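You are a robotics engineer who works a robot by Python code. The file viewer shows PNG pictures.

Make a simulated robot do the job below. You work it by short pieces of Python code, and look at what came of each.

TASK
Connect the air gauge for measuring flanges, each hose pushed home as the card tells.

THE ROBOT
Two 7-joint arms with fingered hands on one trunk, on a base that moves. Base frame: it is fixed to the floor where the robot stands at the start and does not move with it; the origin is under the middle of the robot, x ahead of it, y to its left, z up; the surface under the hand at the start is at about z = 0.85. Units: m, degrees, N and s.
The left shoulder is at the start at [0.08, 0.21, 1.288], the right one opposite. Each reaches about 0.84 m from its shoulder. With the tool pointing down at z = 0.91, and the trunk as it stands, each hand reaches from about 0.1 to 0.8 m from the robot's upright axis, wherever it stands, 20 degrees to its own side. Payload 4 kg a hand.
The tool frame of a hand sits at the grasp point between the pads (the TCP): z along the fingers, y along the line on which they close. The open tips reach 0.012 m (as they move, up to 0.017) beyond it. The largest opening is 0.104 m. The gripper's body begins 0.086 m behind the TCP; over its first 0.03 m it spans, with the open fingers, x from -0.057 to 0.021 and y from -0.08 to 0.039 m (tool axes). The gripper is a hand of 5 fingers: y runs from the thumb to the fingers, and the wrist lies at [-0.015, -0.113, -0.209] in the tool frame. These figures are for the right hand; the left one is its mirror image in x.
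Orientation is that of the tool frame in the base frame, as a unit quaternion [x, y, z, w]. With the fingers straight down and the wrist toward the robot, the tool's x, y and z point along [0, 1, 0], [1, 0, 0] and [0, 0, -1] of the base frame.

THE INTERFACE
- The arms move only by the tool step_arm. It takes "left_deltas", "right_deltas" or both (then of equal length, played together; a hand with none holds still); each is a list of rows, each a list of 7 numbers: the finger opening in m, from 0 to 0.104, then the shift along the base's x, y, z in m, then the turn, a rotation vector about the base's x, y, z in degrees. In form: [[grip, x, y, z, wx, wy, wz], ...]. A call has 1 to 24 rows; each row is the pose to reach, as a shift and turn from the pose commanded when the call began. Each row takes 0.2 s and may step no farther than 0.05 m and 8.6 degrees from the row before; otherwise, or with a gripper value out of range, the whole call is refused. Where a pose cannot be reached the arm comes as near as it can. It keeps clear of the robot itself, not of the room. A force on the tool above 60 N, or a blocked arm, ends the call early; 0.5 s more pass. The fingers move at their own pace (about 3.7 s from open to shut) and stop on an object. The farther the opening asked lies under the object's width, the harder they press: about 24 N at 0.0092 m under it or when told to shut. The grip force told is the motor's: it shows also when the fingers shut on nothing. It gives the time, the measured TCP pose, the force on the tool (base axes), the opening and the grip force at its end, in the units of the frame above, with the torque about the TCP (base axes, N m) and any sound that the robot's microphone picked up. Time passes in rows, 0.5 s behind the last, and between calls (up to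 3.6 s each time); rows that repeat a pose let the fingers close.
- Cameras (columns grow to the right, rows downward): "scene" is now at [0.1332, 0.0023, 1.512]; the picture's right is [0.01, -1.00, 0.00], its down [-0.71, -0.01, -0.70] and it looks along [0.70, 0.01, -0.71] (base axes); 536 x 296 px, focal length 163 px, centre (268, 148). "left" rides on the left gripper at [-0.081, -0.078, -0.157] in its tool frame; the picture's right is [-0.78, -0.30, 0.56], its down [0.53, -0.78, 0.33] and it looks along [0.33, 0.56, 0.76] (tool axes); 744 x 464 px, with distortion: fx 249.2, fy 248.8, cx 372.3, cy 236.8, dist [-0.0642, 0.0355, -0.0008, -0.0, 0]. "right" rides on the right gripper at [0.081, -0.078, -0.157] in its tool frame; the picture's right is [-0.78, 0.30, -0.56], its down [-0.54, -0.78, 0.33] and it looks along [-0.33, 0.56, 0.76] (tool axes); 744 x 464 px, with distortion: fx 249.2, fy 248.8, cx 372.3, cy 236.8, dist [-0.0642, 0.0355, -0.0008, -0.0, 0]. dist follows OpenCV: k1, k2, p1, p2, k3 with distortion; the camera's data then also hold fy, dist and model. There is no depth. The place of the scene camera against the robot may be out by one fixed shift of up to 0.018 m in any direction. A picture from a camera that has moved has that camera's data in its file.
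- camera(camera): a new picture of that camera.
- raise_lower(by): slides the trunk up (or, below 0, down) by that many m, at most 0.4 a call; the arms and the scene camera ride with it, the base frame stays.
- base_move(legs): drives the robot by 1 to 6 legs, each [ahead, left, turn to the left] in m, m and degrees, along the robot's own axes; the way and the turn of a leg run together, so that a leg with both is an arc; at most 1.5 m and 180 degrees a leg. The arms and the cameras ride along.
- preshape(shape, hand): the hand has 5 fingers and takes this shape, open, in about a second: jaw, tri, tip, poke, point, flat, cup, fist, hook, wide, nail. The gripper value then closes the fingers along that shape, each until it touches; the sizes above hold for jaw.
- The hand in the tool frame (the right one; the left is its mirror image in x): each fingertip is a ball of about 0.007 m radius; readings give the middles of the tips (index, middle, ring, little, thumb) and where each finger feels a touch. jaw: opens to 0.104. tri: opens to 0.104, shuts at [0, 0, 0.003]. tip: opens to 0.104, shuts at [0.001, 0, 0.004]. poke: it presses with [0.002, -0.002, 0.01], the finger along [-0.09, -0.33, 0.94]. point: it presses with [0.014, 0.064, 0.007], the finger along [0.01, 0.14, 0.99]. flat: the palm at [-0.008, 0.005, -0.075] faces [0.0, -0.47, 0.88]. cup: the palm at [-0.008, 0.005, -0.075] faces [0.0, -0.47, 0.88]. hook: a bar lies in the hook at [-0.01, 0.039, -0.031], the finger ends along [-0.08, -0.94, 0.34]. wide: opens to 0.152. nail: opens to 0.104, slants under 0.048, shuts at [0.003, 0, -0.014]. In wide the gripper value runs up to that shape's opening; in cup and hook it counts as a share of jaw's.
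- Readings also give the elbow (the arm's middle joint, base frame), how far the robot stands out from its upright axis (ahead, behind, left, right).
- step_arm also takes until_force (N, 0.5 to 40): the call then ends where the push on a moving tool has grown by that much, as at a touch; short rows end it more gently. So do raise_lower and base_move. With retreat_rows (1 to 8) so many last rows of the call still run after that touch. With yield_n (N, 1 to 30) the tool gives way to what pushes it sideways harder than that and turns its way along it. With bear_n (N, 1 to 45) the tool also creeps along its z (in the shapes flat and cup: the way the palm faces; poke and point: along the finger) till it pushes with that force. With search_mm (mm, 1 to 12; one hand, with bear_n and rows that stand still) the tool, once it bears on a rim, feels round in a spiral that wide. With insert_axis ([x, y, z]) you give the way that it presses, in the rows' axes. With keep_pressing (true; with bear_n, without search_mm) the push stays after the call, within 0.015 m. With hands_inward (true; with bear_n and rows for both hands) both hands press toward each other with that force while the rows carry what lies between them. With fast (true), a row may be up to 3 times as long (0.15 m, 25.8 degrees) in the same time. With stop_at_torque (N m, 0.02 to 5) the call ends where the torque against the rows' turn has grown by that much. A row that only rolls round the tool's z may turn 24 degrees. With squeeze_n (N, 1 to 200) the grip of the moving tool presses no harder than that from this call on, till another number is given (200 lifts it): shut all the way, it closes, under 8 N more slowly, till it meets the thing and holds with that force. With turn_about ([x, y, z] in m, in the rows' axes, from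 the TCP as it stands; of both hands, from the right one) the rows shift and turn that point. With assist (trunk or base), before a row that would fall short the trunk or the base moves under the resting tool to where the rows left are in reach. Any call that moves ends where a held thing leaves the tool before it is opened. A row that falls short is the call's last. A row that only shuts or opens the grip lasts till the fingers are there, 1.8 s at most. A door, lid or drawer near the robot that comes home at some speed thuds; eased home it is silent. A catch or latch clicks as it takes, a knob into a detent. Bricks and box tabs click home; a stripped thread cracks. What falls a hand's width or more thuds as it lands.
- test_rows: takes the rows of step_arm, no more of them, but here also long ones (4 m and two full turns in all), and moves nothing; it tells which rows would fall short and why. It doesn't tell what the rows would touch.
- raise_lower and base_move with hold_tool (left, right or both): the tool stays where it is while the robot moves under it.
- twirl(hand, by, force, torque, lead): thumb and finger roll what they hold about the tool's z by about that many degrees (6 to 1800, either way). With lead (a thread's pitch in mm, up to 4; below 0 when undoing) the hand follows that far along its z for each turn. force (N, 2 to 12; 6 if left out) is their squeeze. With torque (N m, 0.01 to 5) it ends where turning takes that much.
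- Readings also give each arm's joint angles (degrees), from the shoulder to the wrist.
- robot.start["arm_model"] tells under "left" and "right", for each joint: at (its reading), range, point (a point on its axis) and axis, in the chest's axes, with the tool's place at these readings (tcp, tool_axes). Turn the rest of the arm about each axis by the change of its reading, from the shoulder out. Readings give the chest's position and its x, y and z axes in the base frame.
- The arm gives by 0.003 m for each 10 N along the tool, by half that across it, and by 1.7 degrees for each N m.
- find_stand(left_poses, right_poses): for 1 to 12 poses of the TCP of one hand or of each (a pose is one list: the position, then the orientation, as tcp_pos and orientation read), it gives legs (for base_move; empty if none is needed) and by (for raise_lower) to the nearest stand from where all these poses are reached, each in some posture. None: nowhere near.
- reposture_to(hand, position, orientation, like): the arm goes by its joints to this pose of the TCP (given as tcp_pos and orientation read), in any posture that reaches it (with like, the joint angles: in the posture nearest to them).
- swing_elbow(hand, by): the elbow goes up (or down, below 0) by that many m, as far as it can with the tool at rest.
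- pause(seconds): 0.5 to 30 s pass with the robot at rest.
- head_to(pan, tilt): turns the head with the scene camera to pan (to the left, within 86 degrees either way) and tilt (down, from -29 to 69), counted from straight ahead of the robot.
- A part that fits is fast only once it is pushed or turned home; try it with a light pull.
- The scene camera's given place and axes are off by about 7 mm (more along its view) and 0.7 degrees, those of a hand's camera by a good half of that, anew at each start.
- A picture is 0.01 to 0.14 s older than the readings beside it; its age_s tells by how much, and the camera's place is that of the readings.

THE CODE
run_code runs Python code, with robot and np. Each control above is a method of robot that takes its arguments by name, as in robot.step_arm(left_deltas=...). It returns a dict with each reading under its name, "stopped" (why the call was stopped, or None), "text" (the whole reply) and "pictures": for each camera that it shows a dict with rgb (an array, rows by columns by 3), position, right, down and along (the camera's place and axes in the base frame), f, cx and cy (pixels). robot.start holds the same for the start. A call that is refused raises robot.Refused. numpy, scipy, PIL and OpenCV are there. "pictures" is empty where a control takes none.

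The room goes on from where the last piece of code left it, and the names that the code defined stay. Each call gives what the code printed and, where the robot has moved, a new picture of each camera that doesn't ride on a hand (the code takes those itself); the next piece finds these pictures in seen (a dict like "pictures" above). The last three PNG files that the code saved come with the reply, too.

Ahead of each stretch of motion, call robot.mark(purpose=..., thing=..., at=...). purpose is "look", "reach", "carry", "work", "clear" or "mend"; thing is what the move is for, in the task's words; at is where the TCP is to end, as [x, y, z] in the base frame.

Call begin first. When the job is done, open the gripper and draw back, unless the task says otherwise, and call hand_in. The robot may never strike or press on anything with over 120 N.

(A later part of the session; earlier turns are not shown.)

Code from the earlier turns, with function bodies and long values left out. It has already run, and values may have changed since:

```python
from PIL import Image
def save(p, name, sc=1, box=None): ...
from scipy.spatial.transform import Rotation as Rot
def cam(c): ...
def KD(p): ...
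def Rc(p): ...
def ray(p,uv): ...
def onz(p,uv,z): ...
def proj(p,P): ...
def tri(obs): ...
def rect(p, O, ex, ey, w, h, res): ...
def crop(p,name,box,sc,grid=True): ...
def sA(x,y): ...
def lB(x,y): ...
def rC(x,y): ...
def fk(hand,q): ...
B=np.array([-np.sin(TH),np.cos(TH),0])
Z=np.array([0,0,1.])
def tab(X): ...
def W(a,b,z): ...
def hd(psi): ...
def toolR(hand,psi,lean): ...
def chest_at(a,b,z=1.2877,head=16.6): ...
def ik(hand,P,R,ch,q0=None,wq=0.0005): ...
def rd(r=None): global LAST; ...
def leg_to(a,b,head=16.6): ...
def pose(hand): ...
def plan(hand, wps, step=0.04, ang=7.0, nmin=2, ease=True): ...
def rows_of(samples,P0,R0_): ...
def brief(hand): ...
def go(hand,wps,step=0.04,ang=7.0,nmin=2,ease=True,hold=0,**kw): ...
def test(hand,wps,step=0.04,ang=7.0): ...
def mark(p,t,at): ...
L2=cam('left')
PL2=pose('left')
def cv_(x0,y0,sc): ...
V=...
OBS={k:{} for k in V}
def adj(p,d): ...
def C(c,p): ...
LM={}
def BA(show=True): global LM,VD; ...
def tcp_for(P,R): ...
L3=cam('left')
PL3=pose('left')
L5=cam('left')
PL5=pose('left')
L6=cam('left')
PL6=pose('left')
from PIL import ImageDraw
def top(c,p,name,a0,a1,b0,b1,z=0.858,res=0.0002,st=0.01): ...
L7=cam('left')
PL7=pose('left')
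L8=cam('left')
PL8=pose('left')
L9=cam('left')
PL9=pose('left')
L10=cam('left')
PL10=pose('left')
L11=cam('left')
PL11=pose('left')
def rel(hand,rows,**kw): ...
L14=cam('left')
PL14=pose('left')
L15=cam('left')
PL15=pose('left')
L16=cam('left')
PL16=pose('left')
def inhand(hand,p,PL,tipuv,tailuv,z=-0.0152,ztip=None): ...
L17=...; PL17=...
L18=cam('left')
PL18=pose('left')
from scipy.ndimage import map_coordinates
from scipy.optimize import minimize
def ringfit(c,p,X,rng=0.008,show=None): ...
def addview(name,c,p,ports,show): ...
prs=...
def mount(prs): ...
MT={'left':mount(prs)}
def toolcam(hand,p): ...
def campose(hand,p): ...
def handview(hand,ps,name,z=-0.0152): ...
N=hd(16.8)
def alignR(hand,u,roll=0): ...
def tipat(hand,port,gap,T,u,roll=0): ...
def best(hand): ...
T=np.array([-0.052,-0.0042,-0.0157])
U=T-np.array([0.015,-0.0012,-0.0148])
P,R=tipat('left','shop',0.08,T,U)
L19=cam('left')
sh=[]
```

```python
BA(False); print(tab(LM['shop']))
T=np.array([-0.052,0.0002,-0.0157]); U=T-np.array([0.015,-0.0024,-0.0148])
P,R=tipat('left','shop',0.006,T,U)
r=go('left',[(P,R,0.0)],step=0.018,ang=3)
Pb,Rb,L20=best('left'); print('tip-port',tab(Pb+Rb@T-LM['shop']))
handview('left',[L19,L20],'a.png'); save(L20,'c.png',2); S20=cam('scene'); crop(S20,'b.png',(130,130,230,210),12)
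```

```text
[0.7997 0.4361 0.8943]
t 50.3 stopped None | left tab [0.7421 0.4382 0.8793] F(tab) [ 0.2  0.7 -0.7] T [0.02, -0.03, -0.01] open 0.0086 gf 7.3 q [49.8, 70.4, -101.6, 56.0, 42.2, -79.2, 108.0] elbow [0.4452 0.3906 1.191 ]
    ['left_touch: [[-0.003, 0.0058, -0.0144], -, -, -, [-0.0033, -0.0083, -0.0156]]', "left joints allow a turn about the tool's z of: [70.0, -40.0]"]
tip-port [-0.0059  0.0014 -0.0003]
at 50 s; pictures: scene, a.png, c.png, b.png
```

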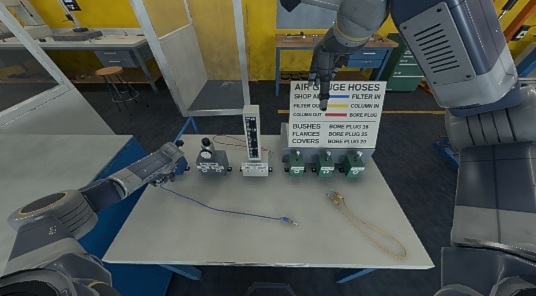

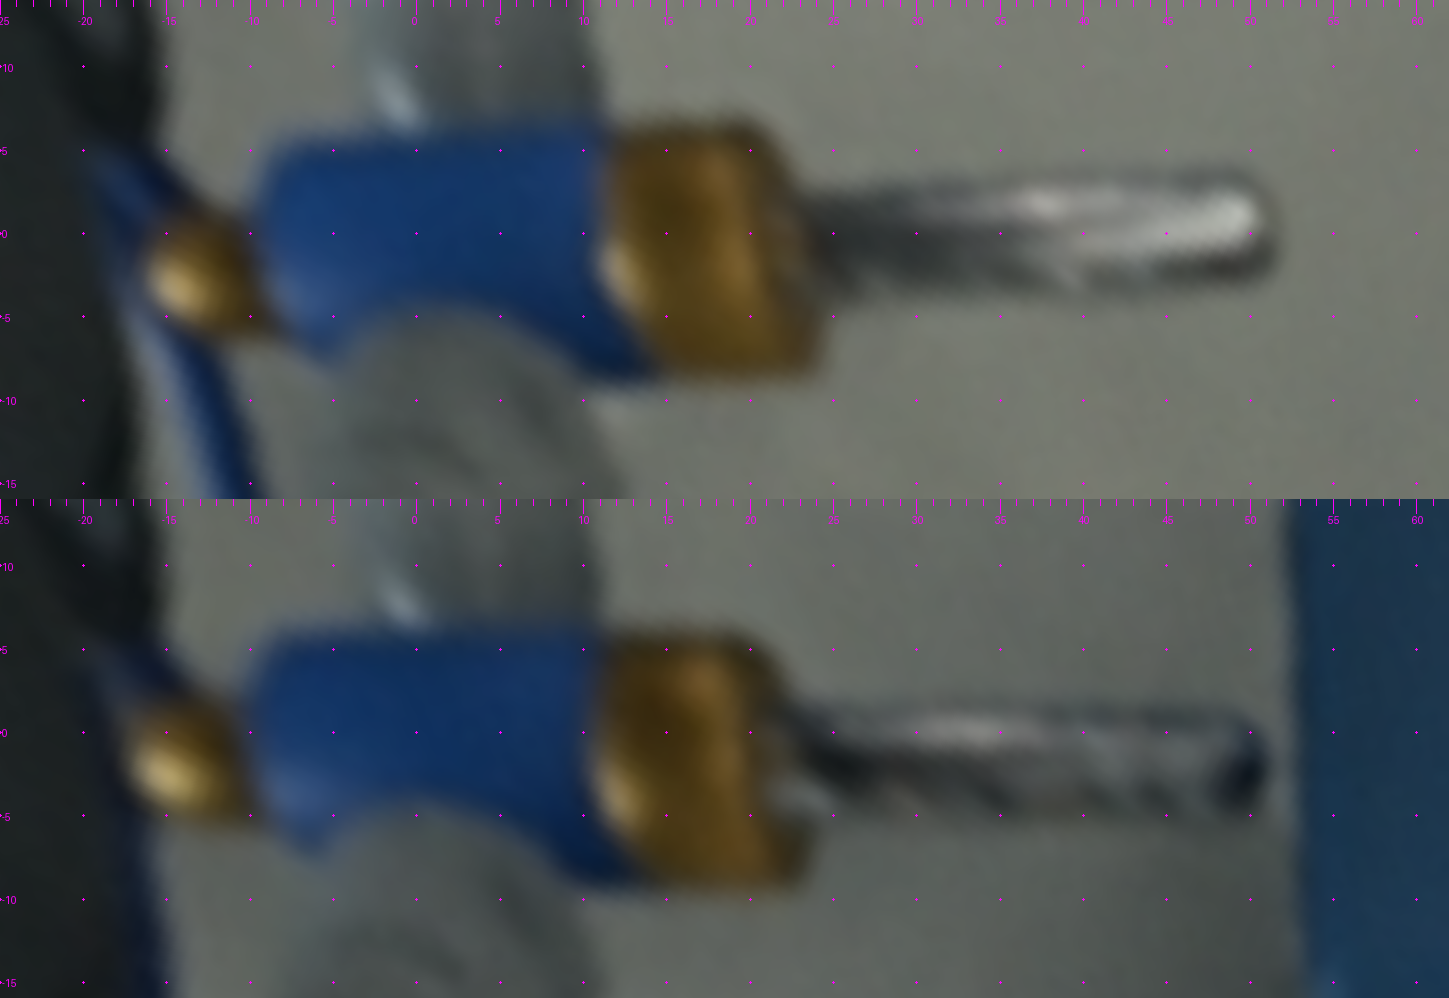

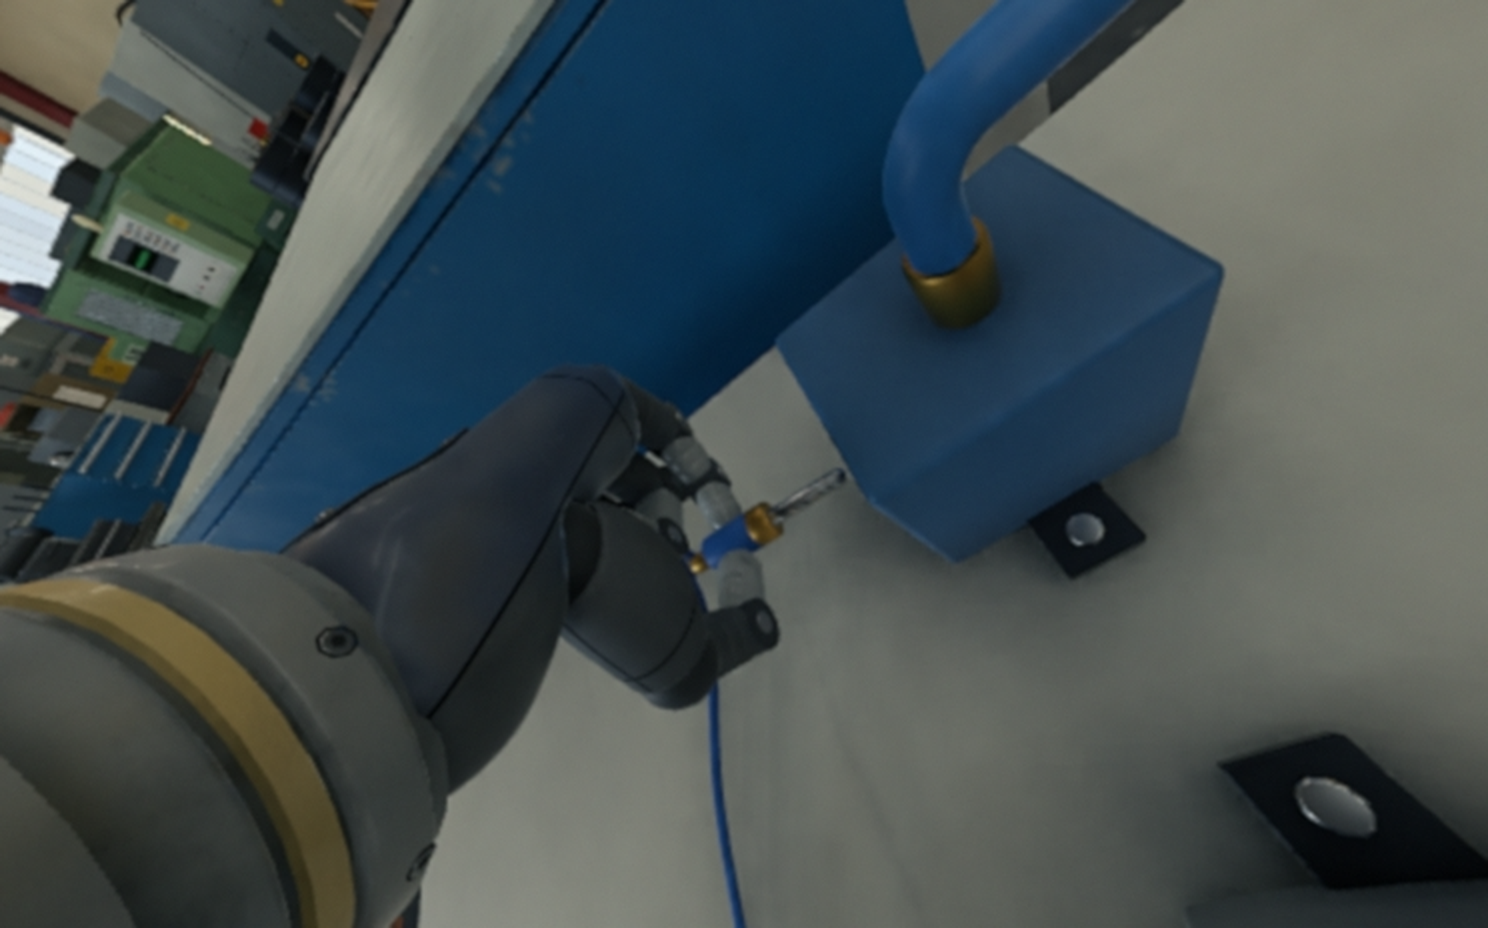

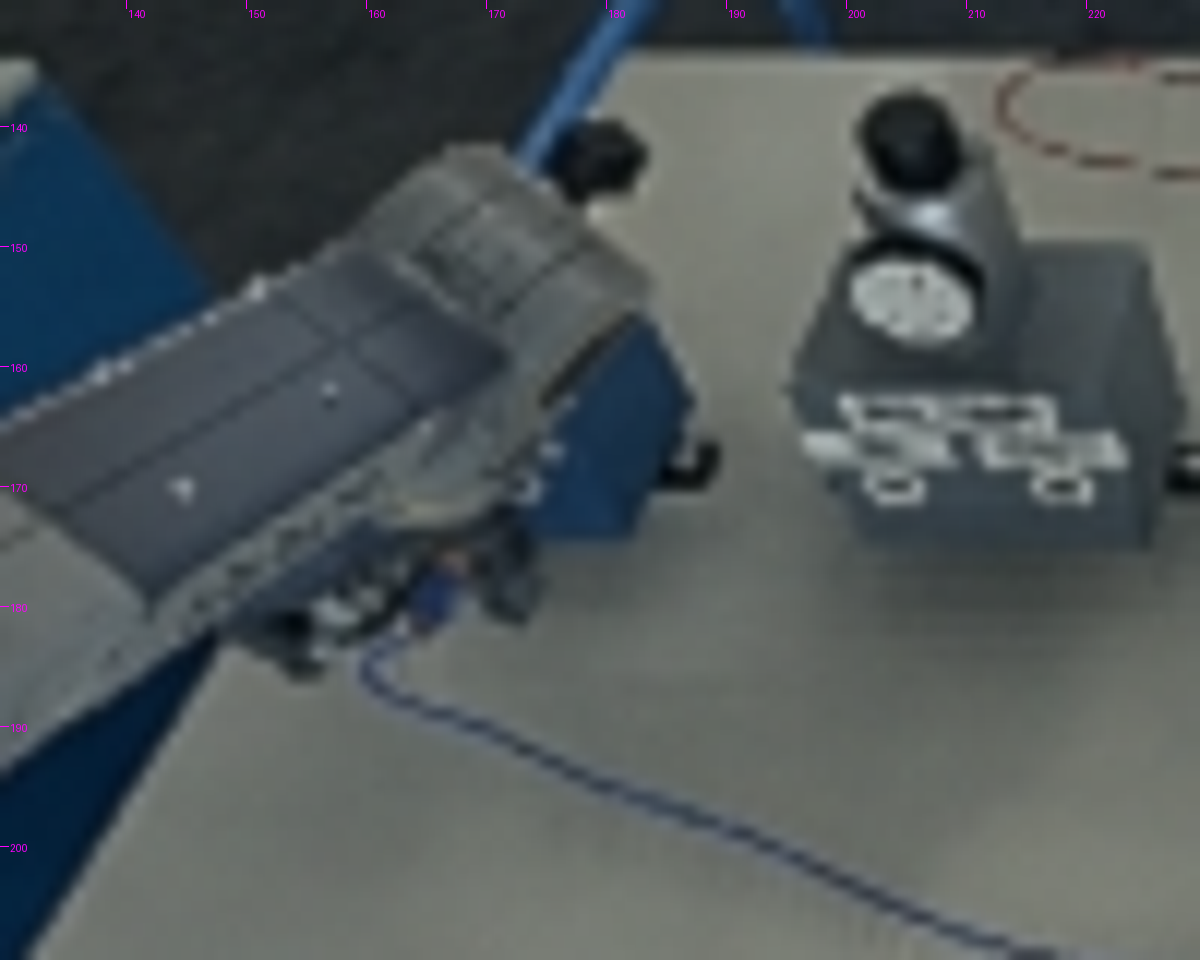

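```python
q=C('left',L20)
br=onz(q,(955/2-.5,562/2-.5),0.8503); print(tab(br))
for z in (0.925,0.93,0.935): print(z,tab(onz(q,(878/2-.5,506/2-.5),z)),tab(onz(q,(776/2-.5,342/2-.5),z)))
mark('work','blue hose into SHOP AIR',Pb+0.034*N)
r=rel('left',[(0.0,N*s) for s in np.arange(0.002,0.0361,0.002)],until_force=3)
T=np.array([-0.0515,-0.002,-0.0157])
Pb,Rb,L21=best('left'); print('tip-port',tab(Pb+Rb@T-LM['shop']))
handview('left',[L20,L21],'a.png'); save(L21,'c.png',2)
```

```text
[0.8019 0.405  0.8503]
0.925 [0.8015 0.4052 0.925 ] [0.8002 0.4705 0.925 ]
0.93 [0.8024 0.4029 0.93  ] [0.8012 0.4652 0.93  ]
0.935 [0.8033 0.4006 0.935 ] [0.8021 0.46   0.935 ]
t 53.0 stopped stopped in row 11 (left hand): the force on the tool changed by as much as was asked; the commanded pose now lies on the row's line, as far along as the tool got | left tab [0.7601 0.4381 0.8817] F(tab) [-1.4 -1.3 -0.9] T [0.01, 0.01, -0.05] open 0.0091 gf 7.5 q [45.8, 71.1, -101.3, 50.4, 44.2, -77.6, 106.5] elbow [0.4627 0.3836 1.1958]
    ['left_touch: [[-0.0027, 0.006, -0.0144], -, -, -, [-0.0032, -0.0081, -0.0154]]', "left joints allow a turn about the tool's z of: [70.0, -40.0]", "stopped in row 11 (left hand): the force on the tool changed by as much as was asked; the commanded pose now lies on the row's line, as far along as the tool got"]
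tip-port [ 0.0115 -0.0011  0.0024]
at 53 s; pictures: scene, a.png, c.png
```

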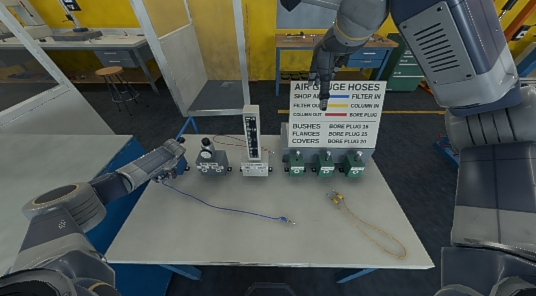

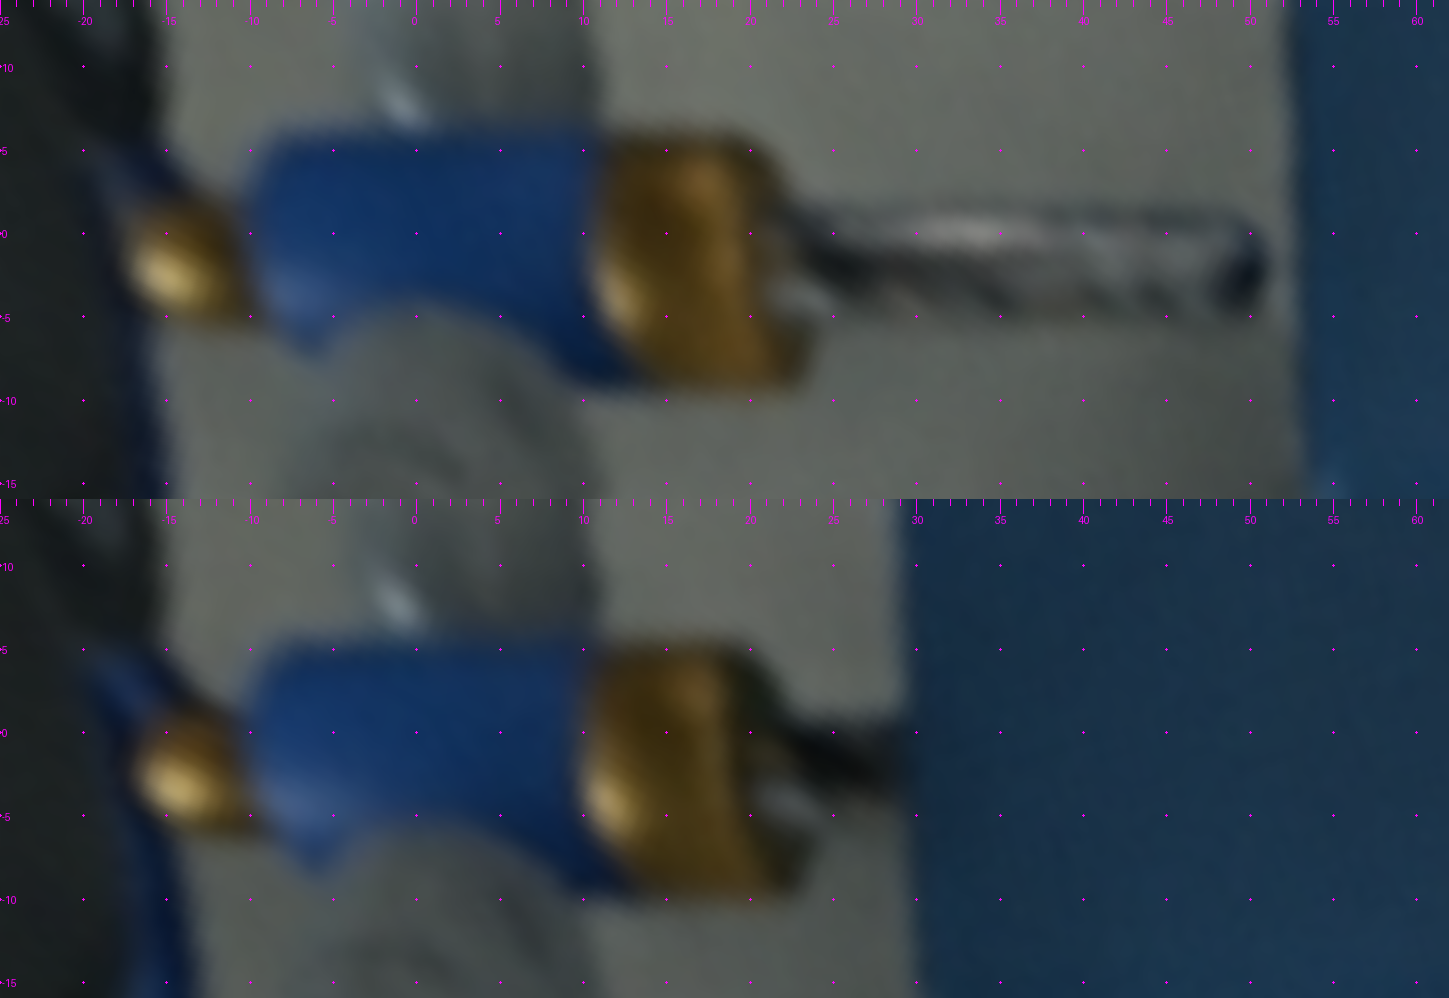

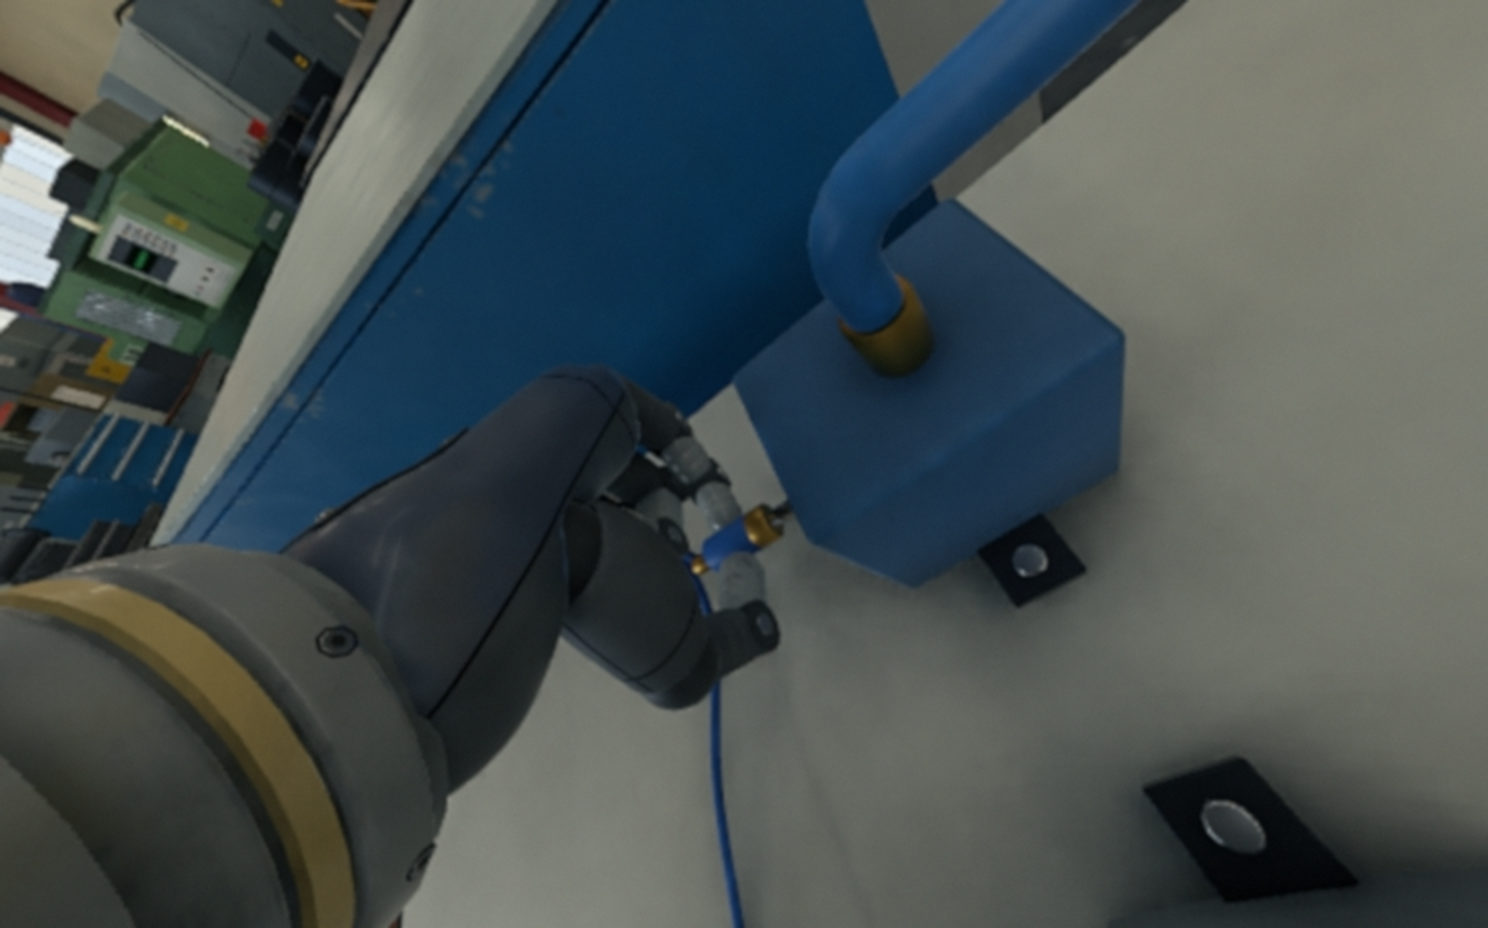

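```python
c=-0.001*B-0.001*Z
r=rel('left',[(0.0,c+N*s) for s in np.arange(0.001,0.0241,0.002)],until_force=14,squeeze_n=16)
Pb,Rb,L22=best('left'); print('tip-port',tab(Pb+Rb@T-LM['shop'])); print(r['left_fingertips'])
handview('left',[L21,L22],'a.png'); save(L22,'c.png',2)
S22=cam('scene'); crop(S22,'b.png',(130,130,230,210),12)
```

```text
t 55.1 stopped stopped in row 8 (left hand): the force on the tool changed by as much as was asked; the commanded pose now lies on the row's line, as far along as the tool got | left tab [0.7689 0.437  0.8805] F(tab) [ 2.1 -2.  -0.1] T [-0.03, 0.0, -0.01] open 0.0082 gf 16.2 q [44.3, 70.8, -100.5, 48.0, 44.0, -77.0, 105.7] elbow [0.4715 0.3759 1.1936]
    ['left_touch: [[-0.0044, 0.0049, -0.0136], -, -, -, [-0.0033, -0.0075, -0.0154]]', "left joints allow a turn about the tool's z of: [70.0, -30.0]", "stopped in row 8 (left hand): the force on the tool changed by as much as was asked; the commanded pose now lies on the row's line, as far along as the tool got"]
tip-port [ 0.0205 -0.0028  0.0009]
[[-0.0041, 0.0091, -0.0148], [0.008, -0.0022, -0.0597], [0.0249, -0.0038, -0.0649], [0.0364, -0.0058, -0.0713], [-0.003, -0.0133, -0.0149]]
at 55 s; pictures: scene, a.png, c.png, b.png
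```

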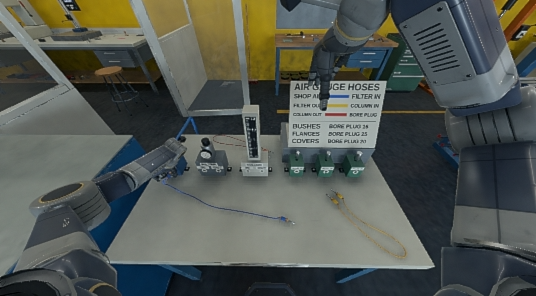

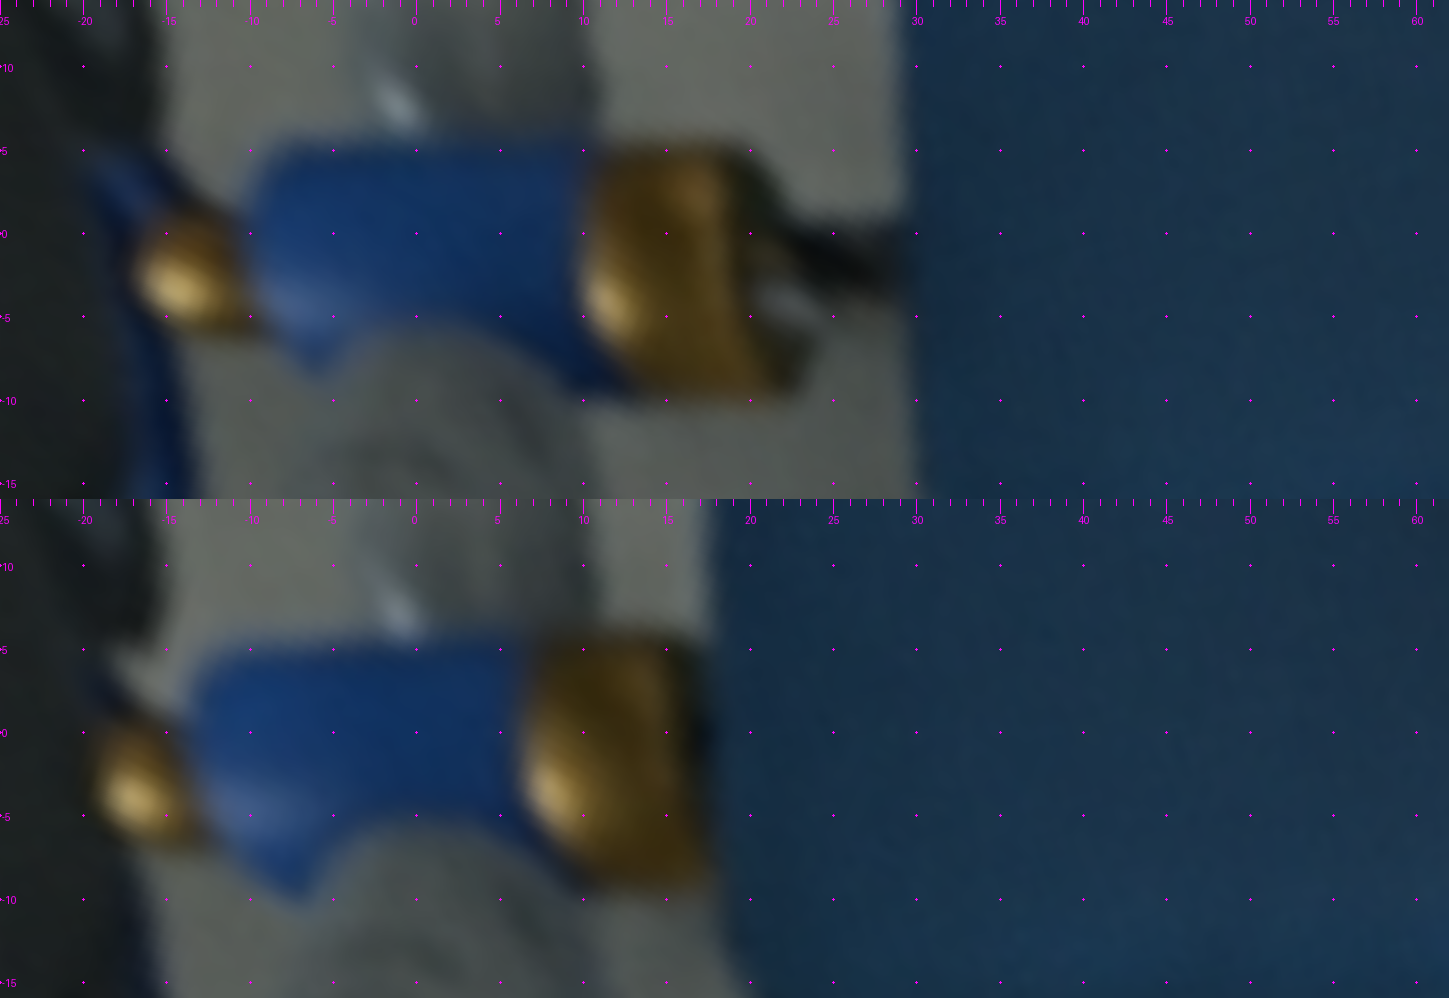

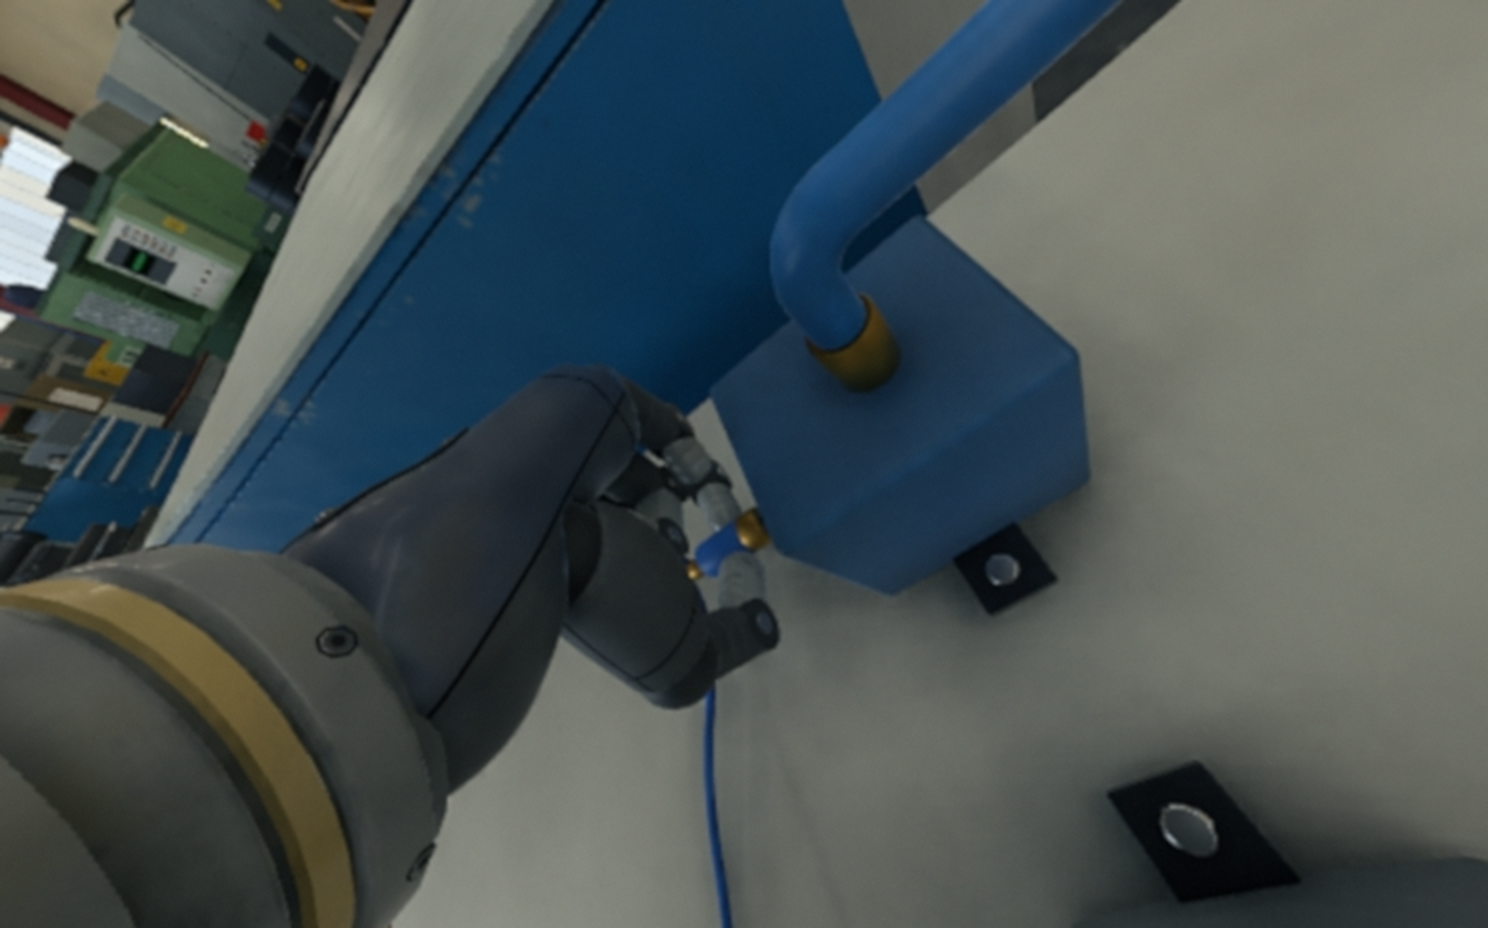

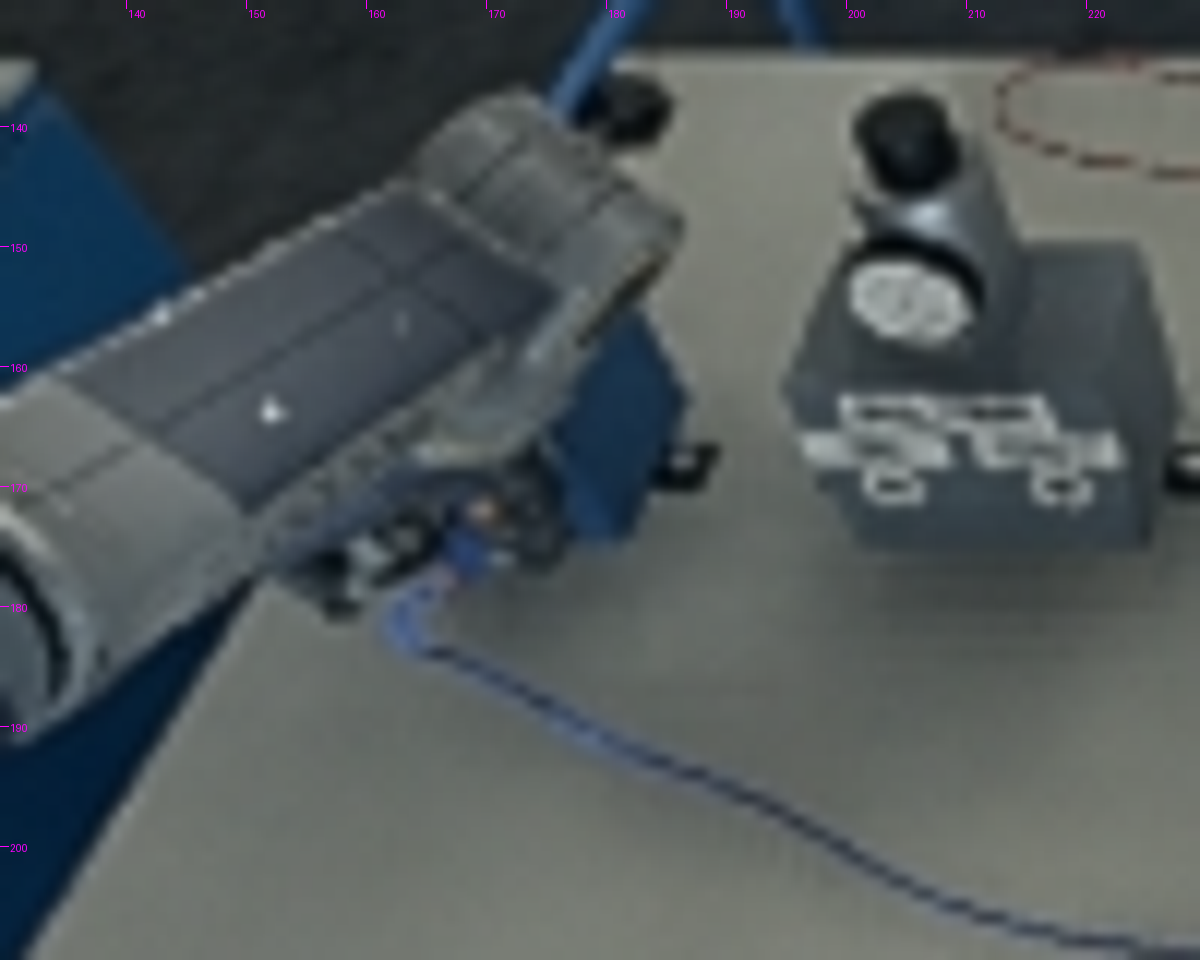

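```python
c=-0.0008*B
r=rel('left',[(0.0,c+N*s) for s in np.arange(0.0,0.0161,0.002)],until_force=24,squeeze_n=200)
Pb,Rb,L23=best('left'); print('tip-port',tab(Pb+Rb@T-LM['shop'])); print(r['left_fingertips'])
handview('left',[L22,L23],'a.png'); save(L23,'c.png',2)
S23=cam('scene'); crop(S23,'b.png',(130,130,230,210),12)
```

```text
t 57.2 stopped None | left tab [0.7738 0.4362 0.8801] F(tab) [-17.2  -2.2   2.5] T [0.12, -0.25, 0.06] open 0.0081 gf 23.7 q [41.2, 70.5, -99.3, 43.2, 44.6, -76.5, 104.3] elbow [0.4772 0.3634 1.1896]
    ['left_touch: [[-0.0035, 0.0052, -0.015], -, -, -, [-0.0013, -0.0078, -0.0153]]', "left joints allow a turn about the tool's z of: [70.0, -20.0]"]
tip-port [ 0.0254 -0.0028  0.0003]
[[-0.0041, 0.0091, -0.0148], [0.008, -0.0022, -0.0597], [0.0249, -0.0038, -0.0649], [0.0364, -0.0058, -0.0713], [-0.0013, -0.0128, -0.0146]]
at 57 s; pictures: scene, a.png, c.png, b.png
```

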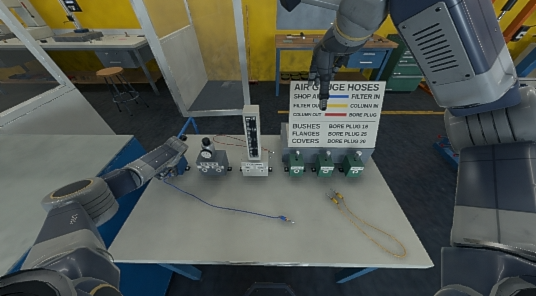

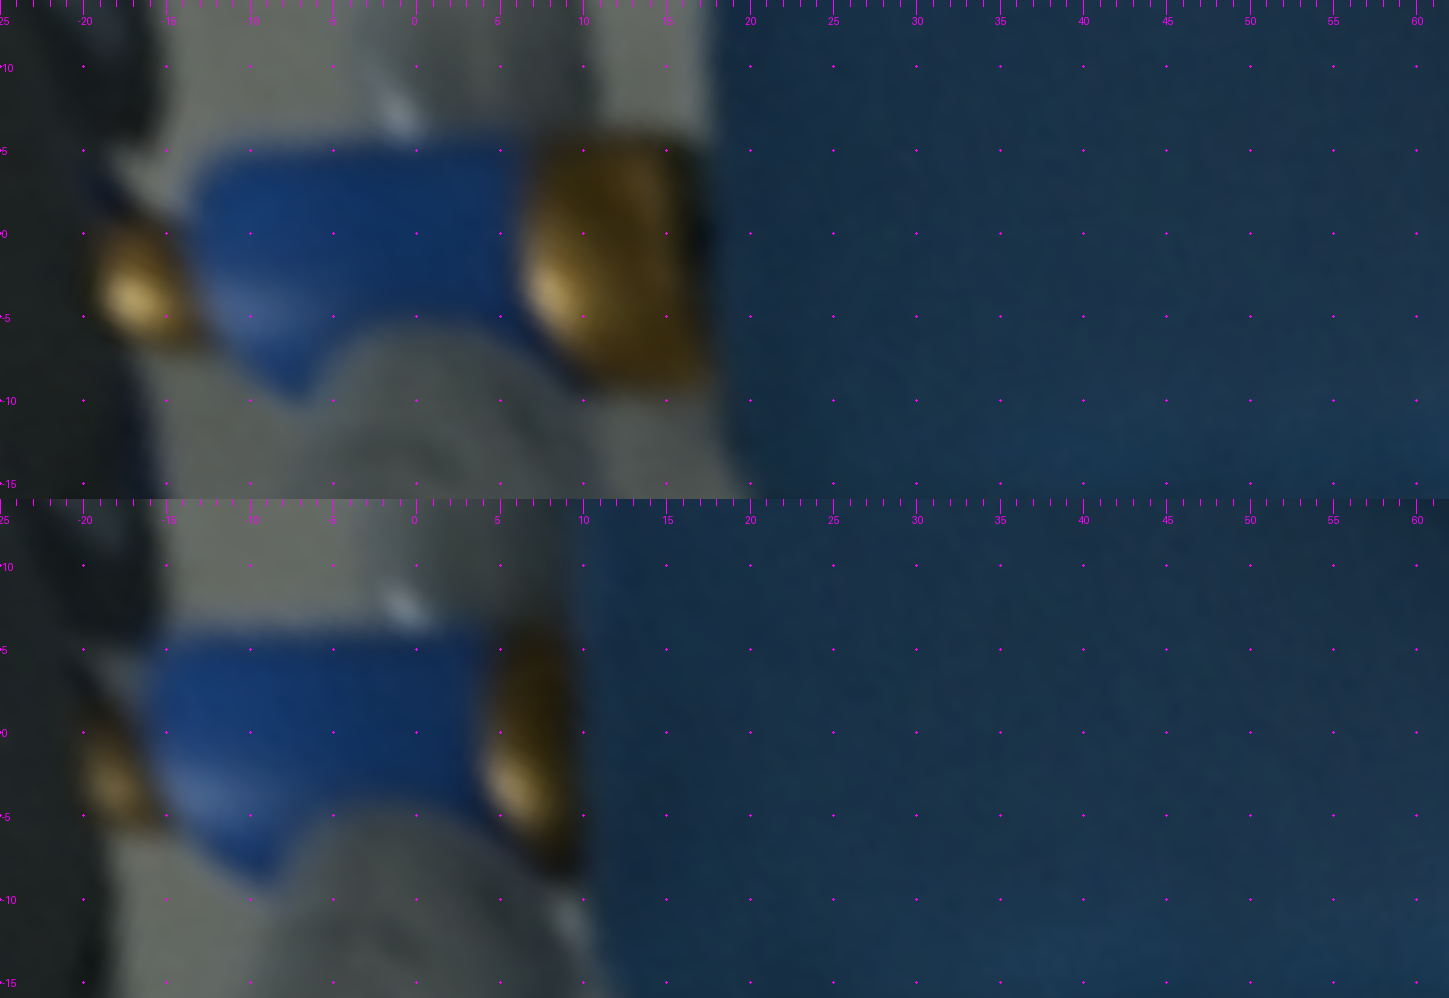

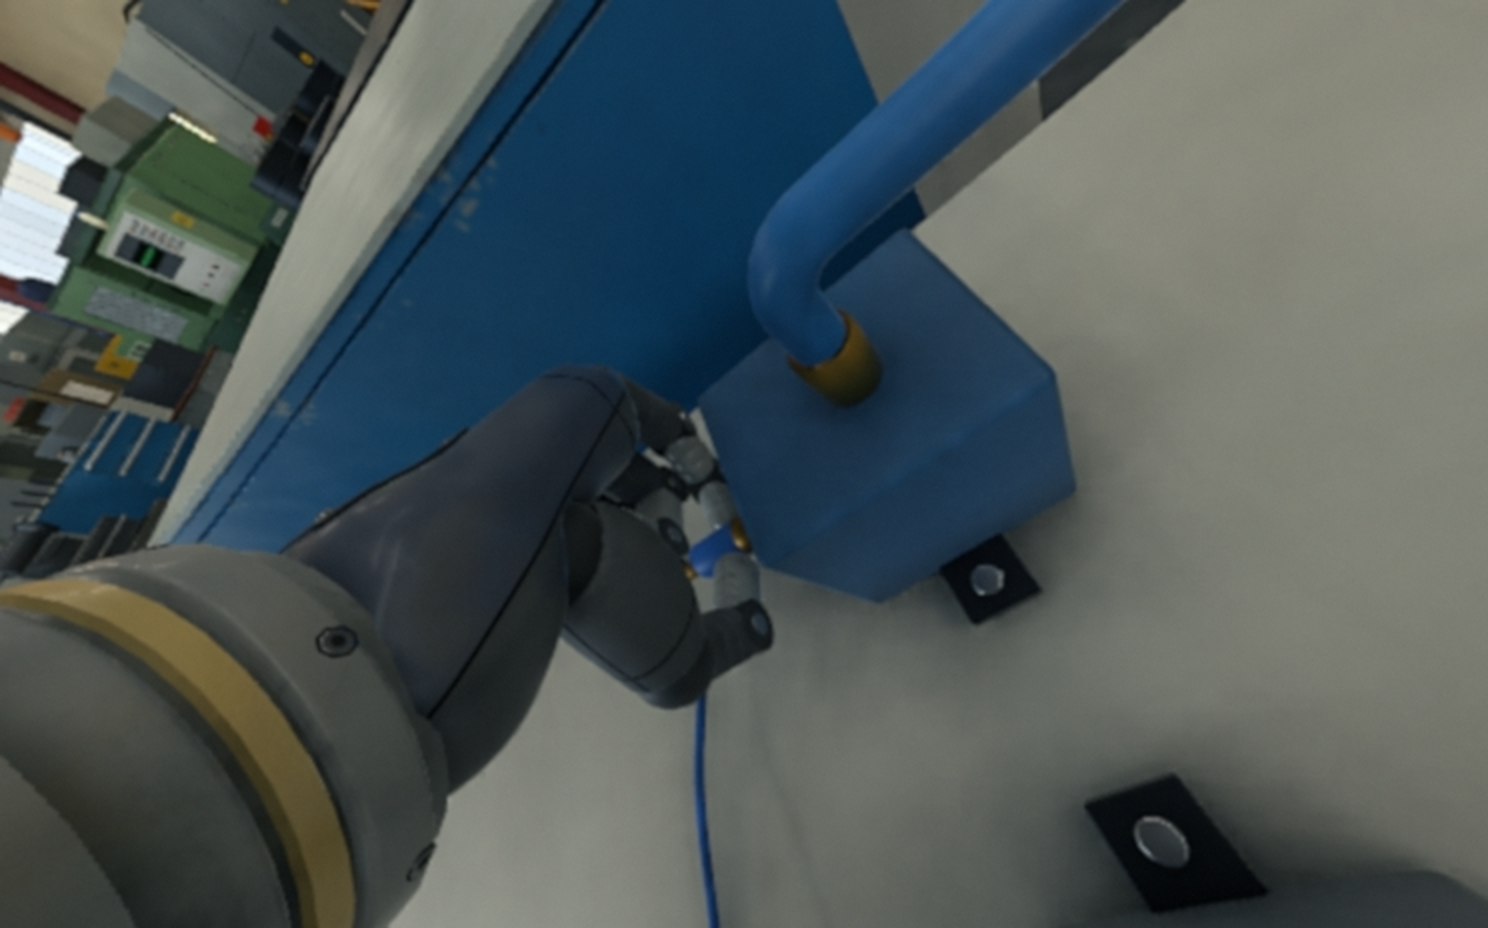

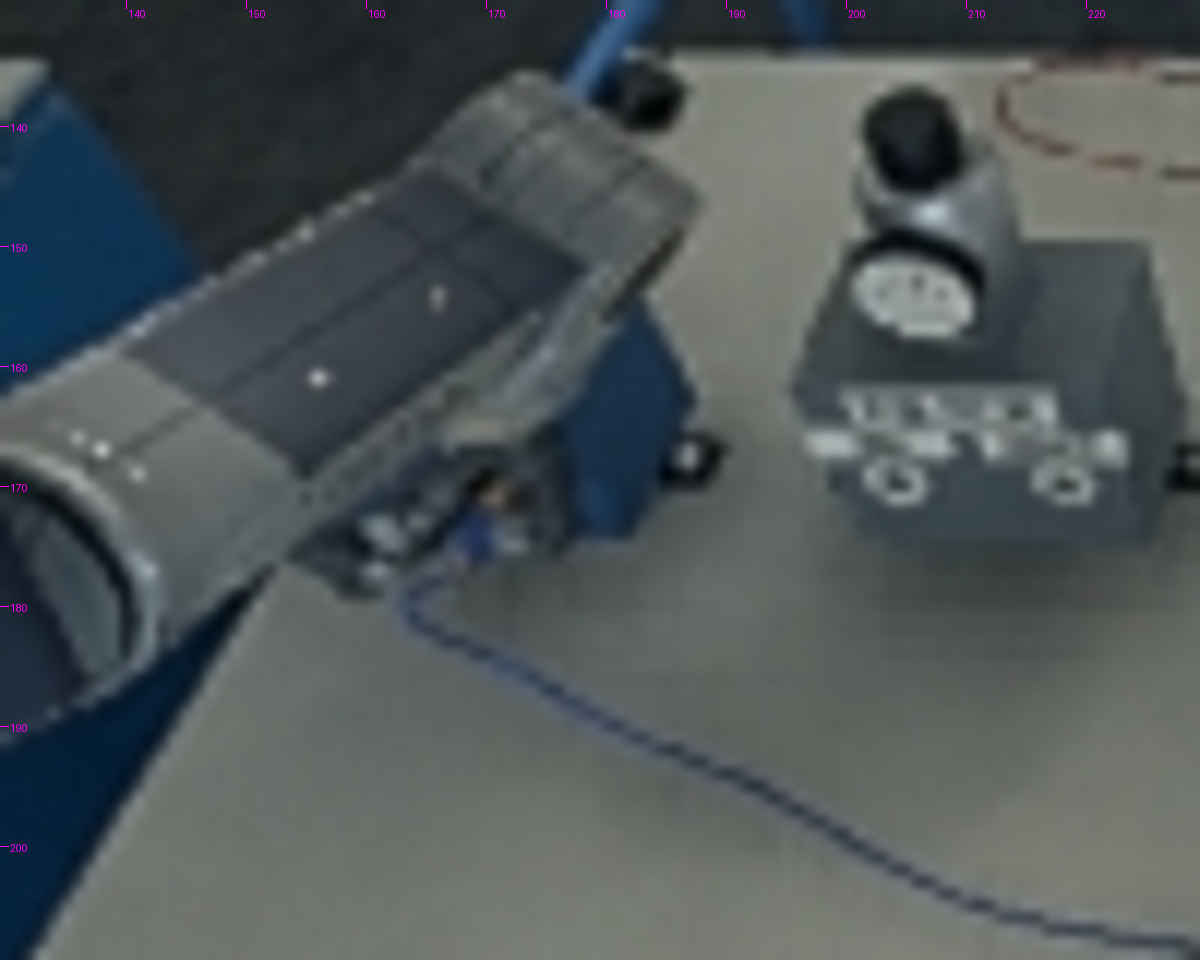

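```python
r=rel('left',[(0.0,N*s) for s in np.arange(0.002,0.0081,0.002)],until_force=12)
Pb,Rb,L24=best('left'); print('tip-port',tab(Pb+Rb@T-LM['shop'])); print(r['left_fingertips'])
handview('left',[L23,L24],'a.png'); save(L24,'c.png',2)
print(r['text'])
```

```text
t 58.4 stopped None | left tab [0.7848 0.4362 0.8795] F(tab) [-12.3  -0.5   1.6] T [0.05, -0.18, 0.11] open 0.008 gf 24.1 q [38.9, 70.6, -98.4, 39.7, 45.0, -75.8, 103.1] elbow [0.4875 0.3572 1.1938]
    ['left_touch: [[-0.0042, 0.006, -0.0148], -, -, -, [-0.0014, -0.008, -0.0149]]', "left joints allow a turn about the tool's z of: [70.0, -20.0]", 'heard: snap']
tip-port [ 0.037  -0.0028  0.0001]
[[-0.0042, 0.0104, -0.0159], [0.008, -0.0022, -0.0597], [0.0249, -0.0038, -0.0649], [0.0364, -0.0058, -0.0713], [-0.0015, -0.012, -0.0163]]
time: 58.4
left_tcp_pos: [0.6275, 0.6422, 0.8795]
left_orientation: [-0.133, 0.991, 0.0, -0.009]
left_force: [-11.6, -4.0, 1.6]
left_torque: [0.05, -0.18, 0.11]
left_opening: 0.008
left_gripper_force: 24.1
left_shape: nail
left_fingertips: [[-0.0042, 0.0104, -0.0159], [0.008, -0.0022, -0.0597], [0.0249, -0.0038, -0.0649], [0.0364, -0.0058, -0.0713], [-0.0015, -0.012, -0.0163]]
left_touch: [[-0.0042, 0.006, -0.0148], -, -, -, [-0.0014, -0.008, -0.0149]]
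left_joint angles: [38.9, 70.6, -98.4, 39.7, 45.0, -75.8, 103.1]
left_elbow: [0.3651, 0.4816, 1.1938]
right_tcp_pos: [0.6983, 0.0538, 1.3501]
right_orientation: [0.595, 0.804, -0.001, 0.0]
right_force: [-0.8, -0.4, 0.0]
right_torque: [-0.01, 0.01, -0.03]
right_opening: 0.104
right_gripper_force: 0.1
right_shape: jaw
right_fingertips: [[0.0059, 0.0585, 0.0028], [-0.0106, 0.0591, 0.0045], [-0.0285, 0.0587, -0.0003], [-0.0432, 0.0567, -0.019], [-0.0004, -0.0589, 0.0016]]
right_joint angles: [25.2, 108.1, -47.5, 87.4, 71.4, -115.2, 54.6]
right_elbow: [0.6308, -0.2237, 1.3689]
left joints allow a turn about the tool's z of: [70.0, -20.0]
trunk travel left (down, up): [-0.663, 0.177]
robot x, y, heading: [0.2074, 0.0119, 16.8]
stands out: [0.614, 0.27, 0.535, 0.421]
chest position: [0.2105, 0.0118, 1.2879]
chest axes: [[0.9567, 0.2911, -0.001], [-0.2911, 0.9567, -0.0005], [0.0009, 0.0007, 1.0]]
head pan, tilt: [0.8, 45.4]
heard: snap
at 58 s; pictures: scene, a.png, c.png
```

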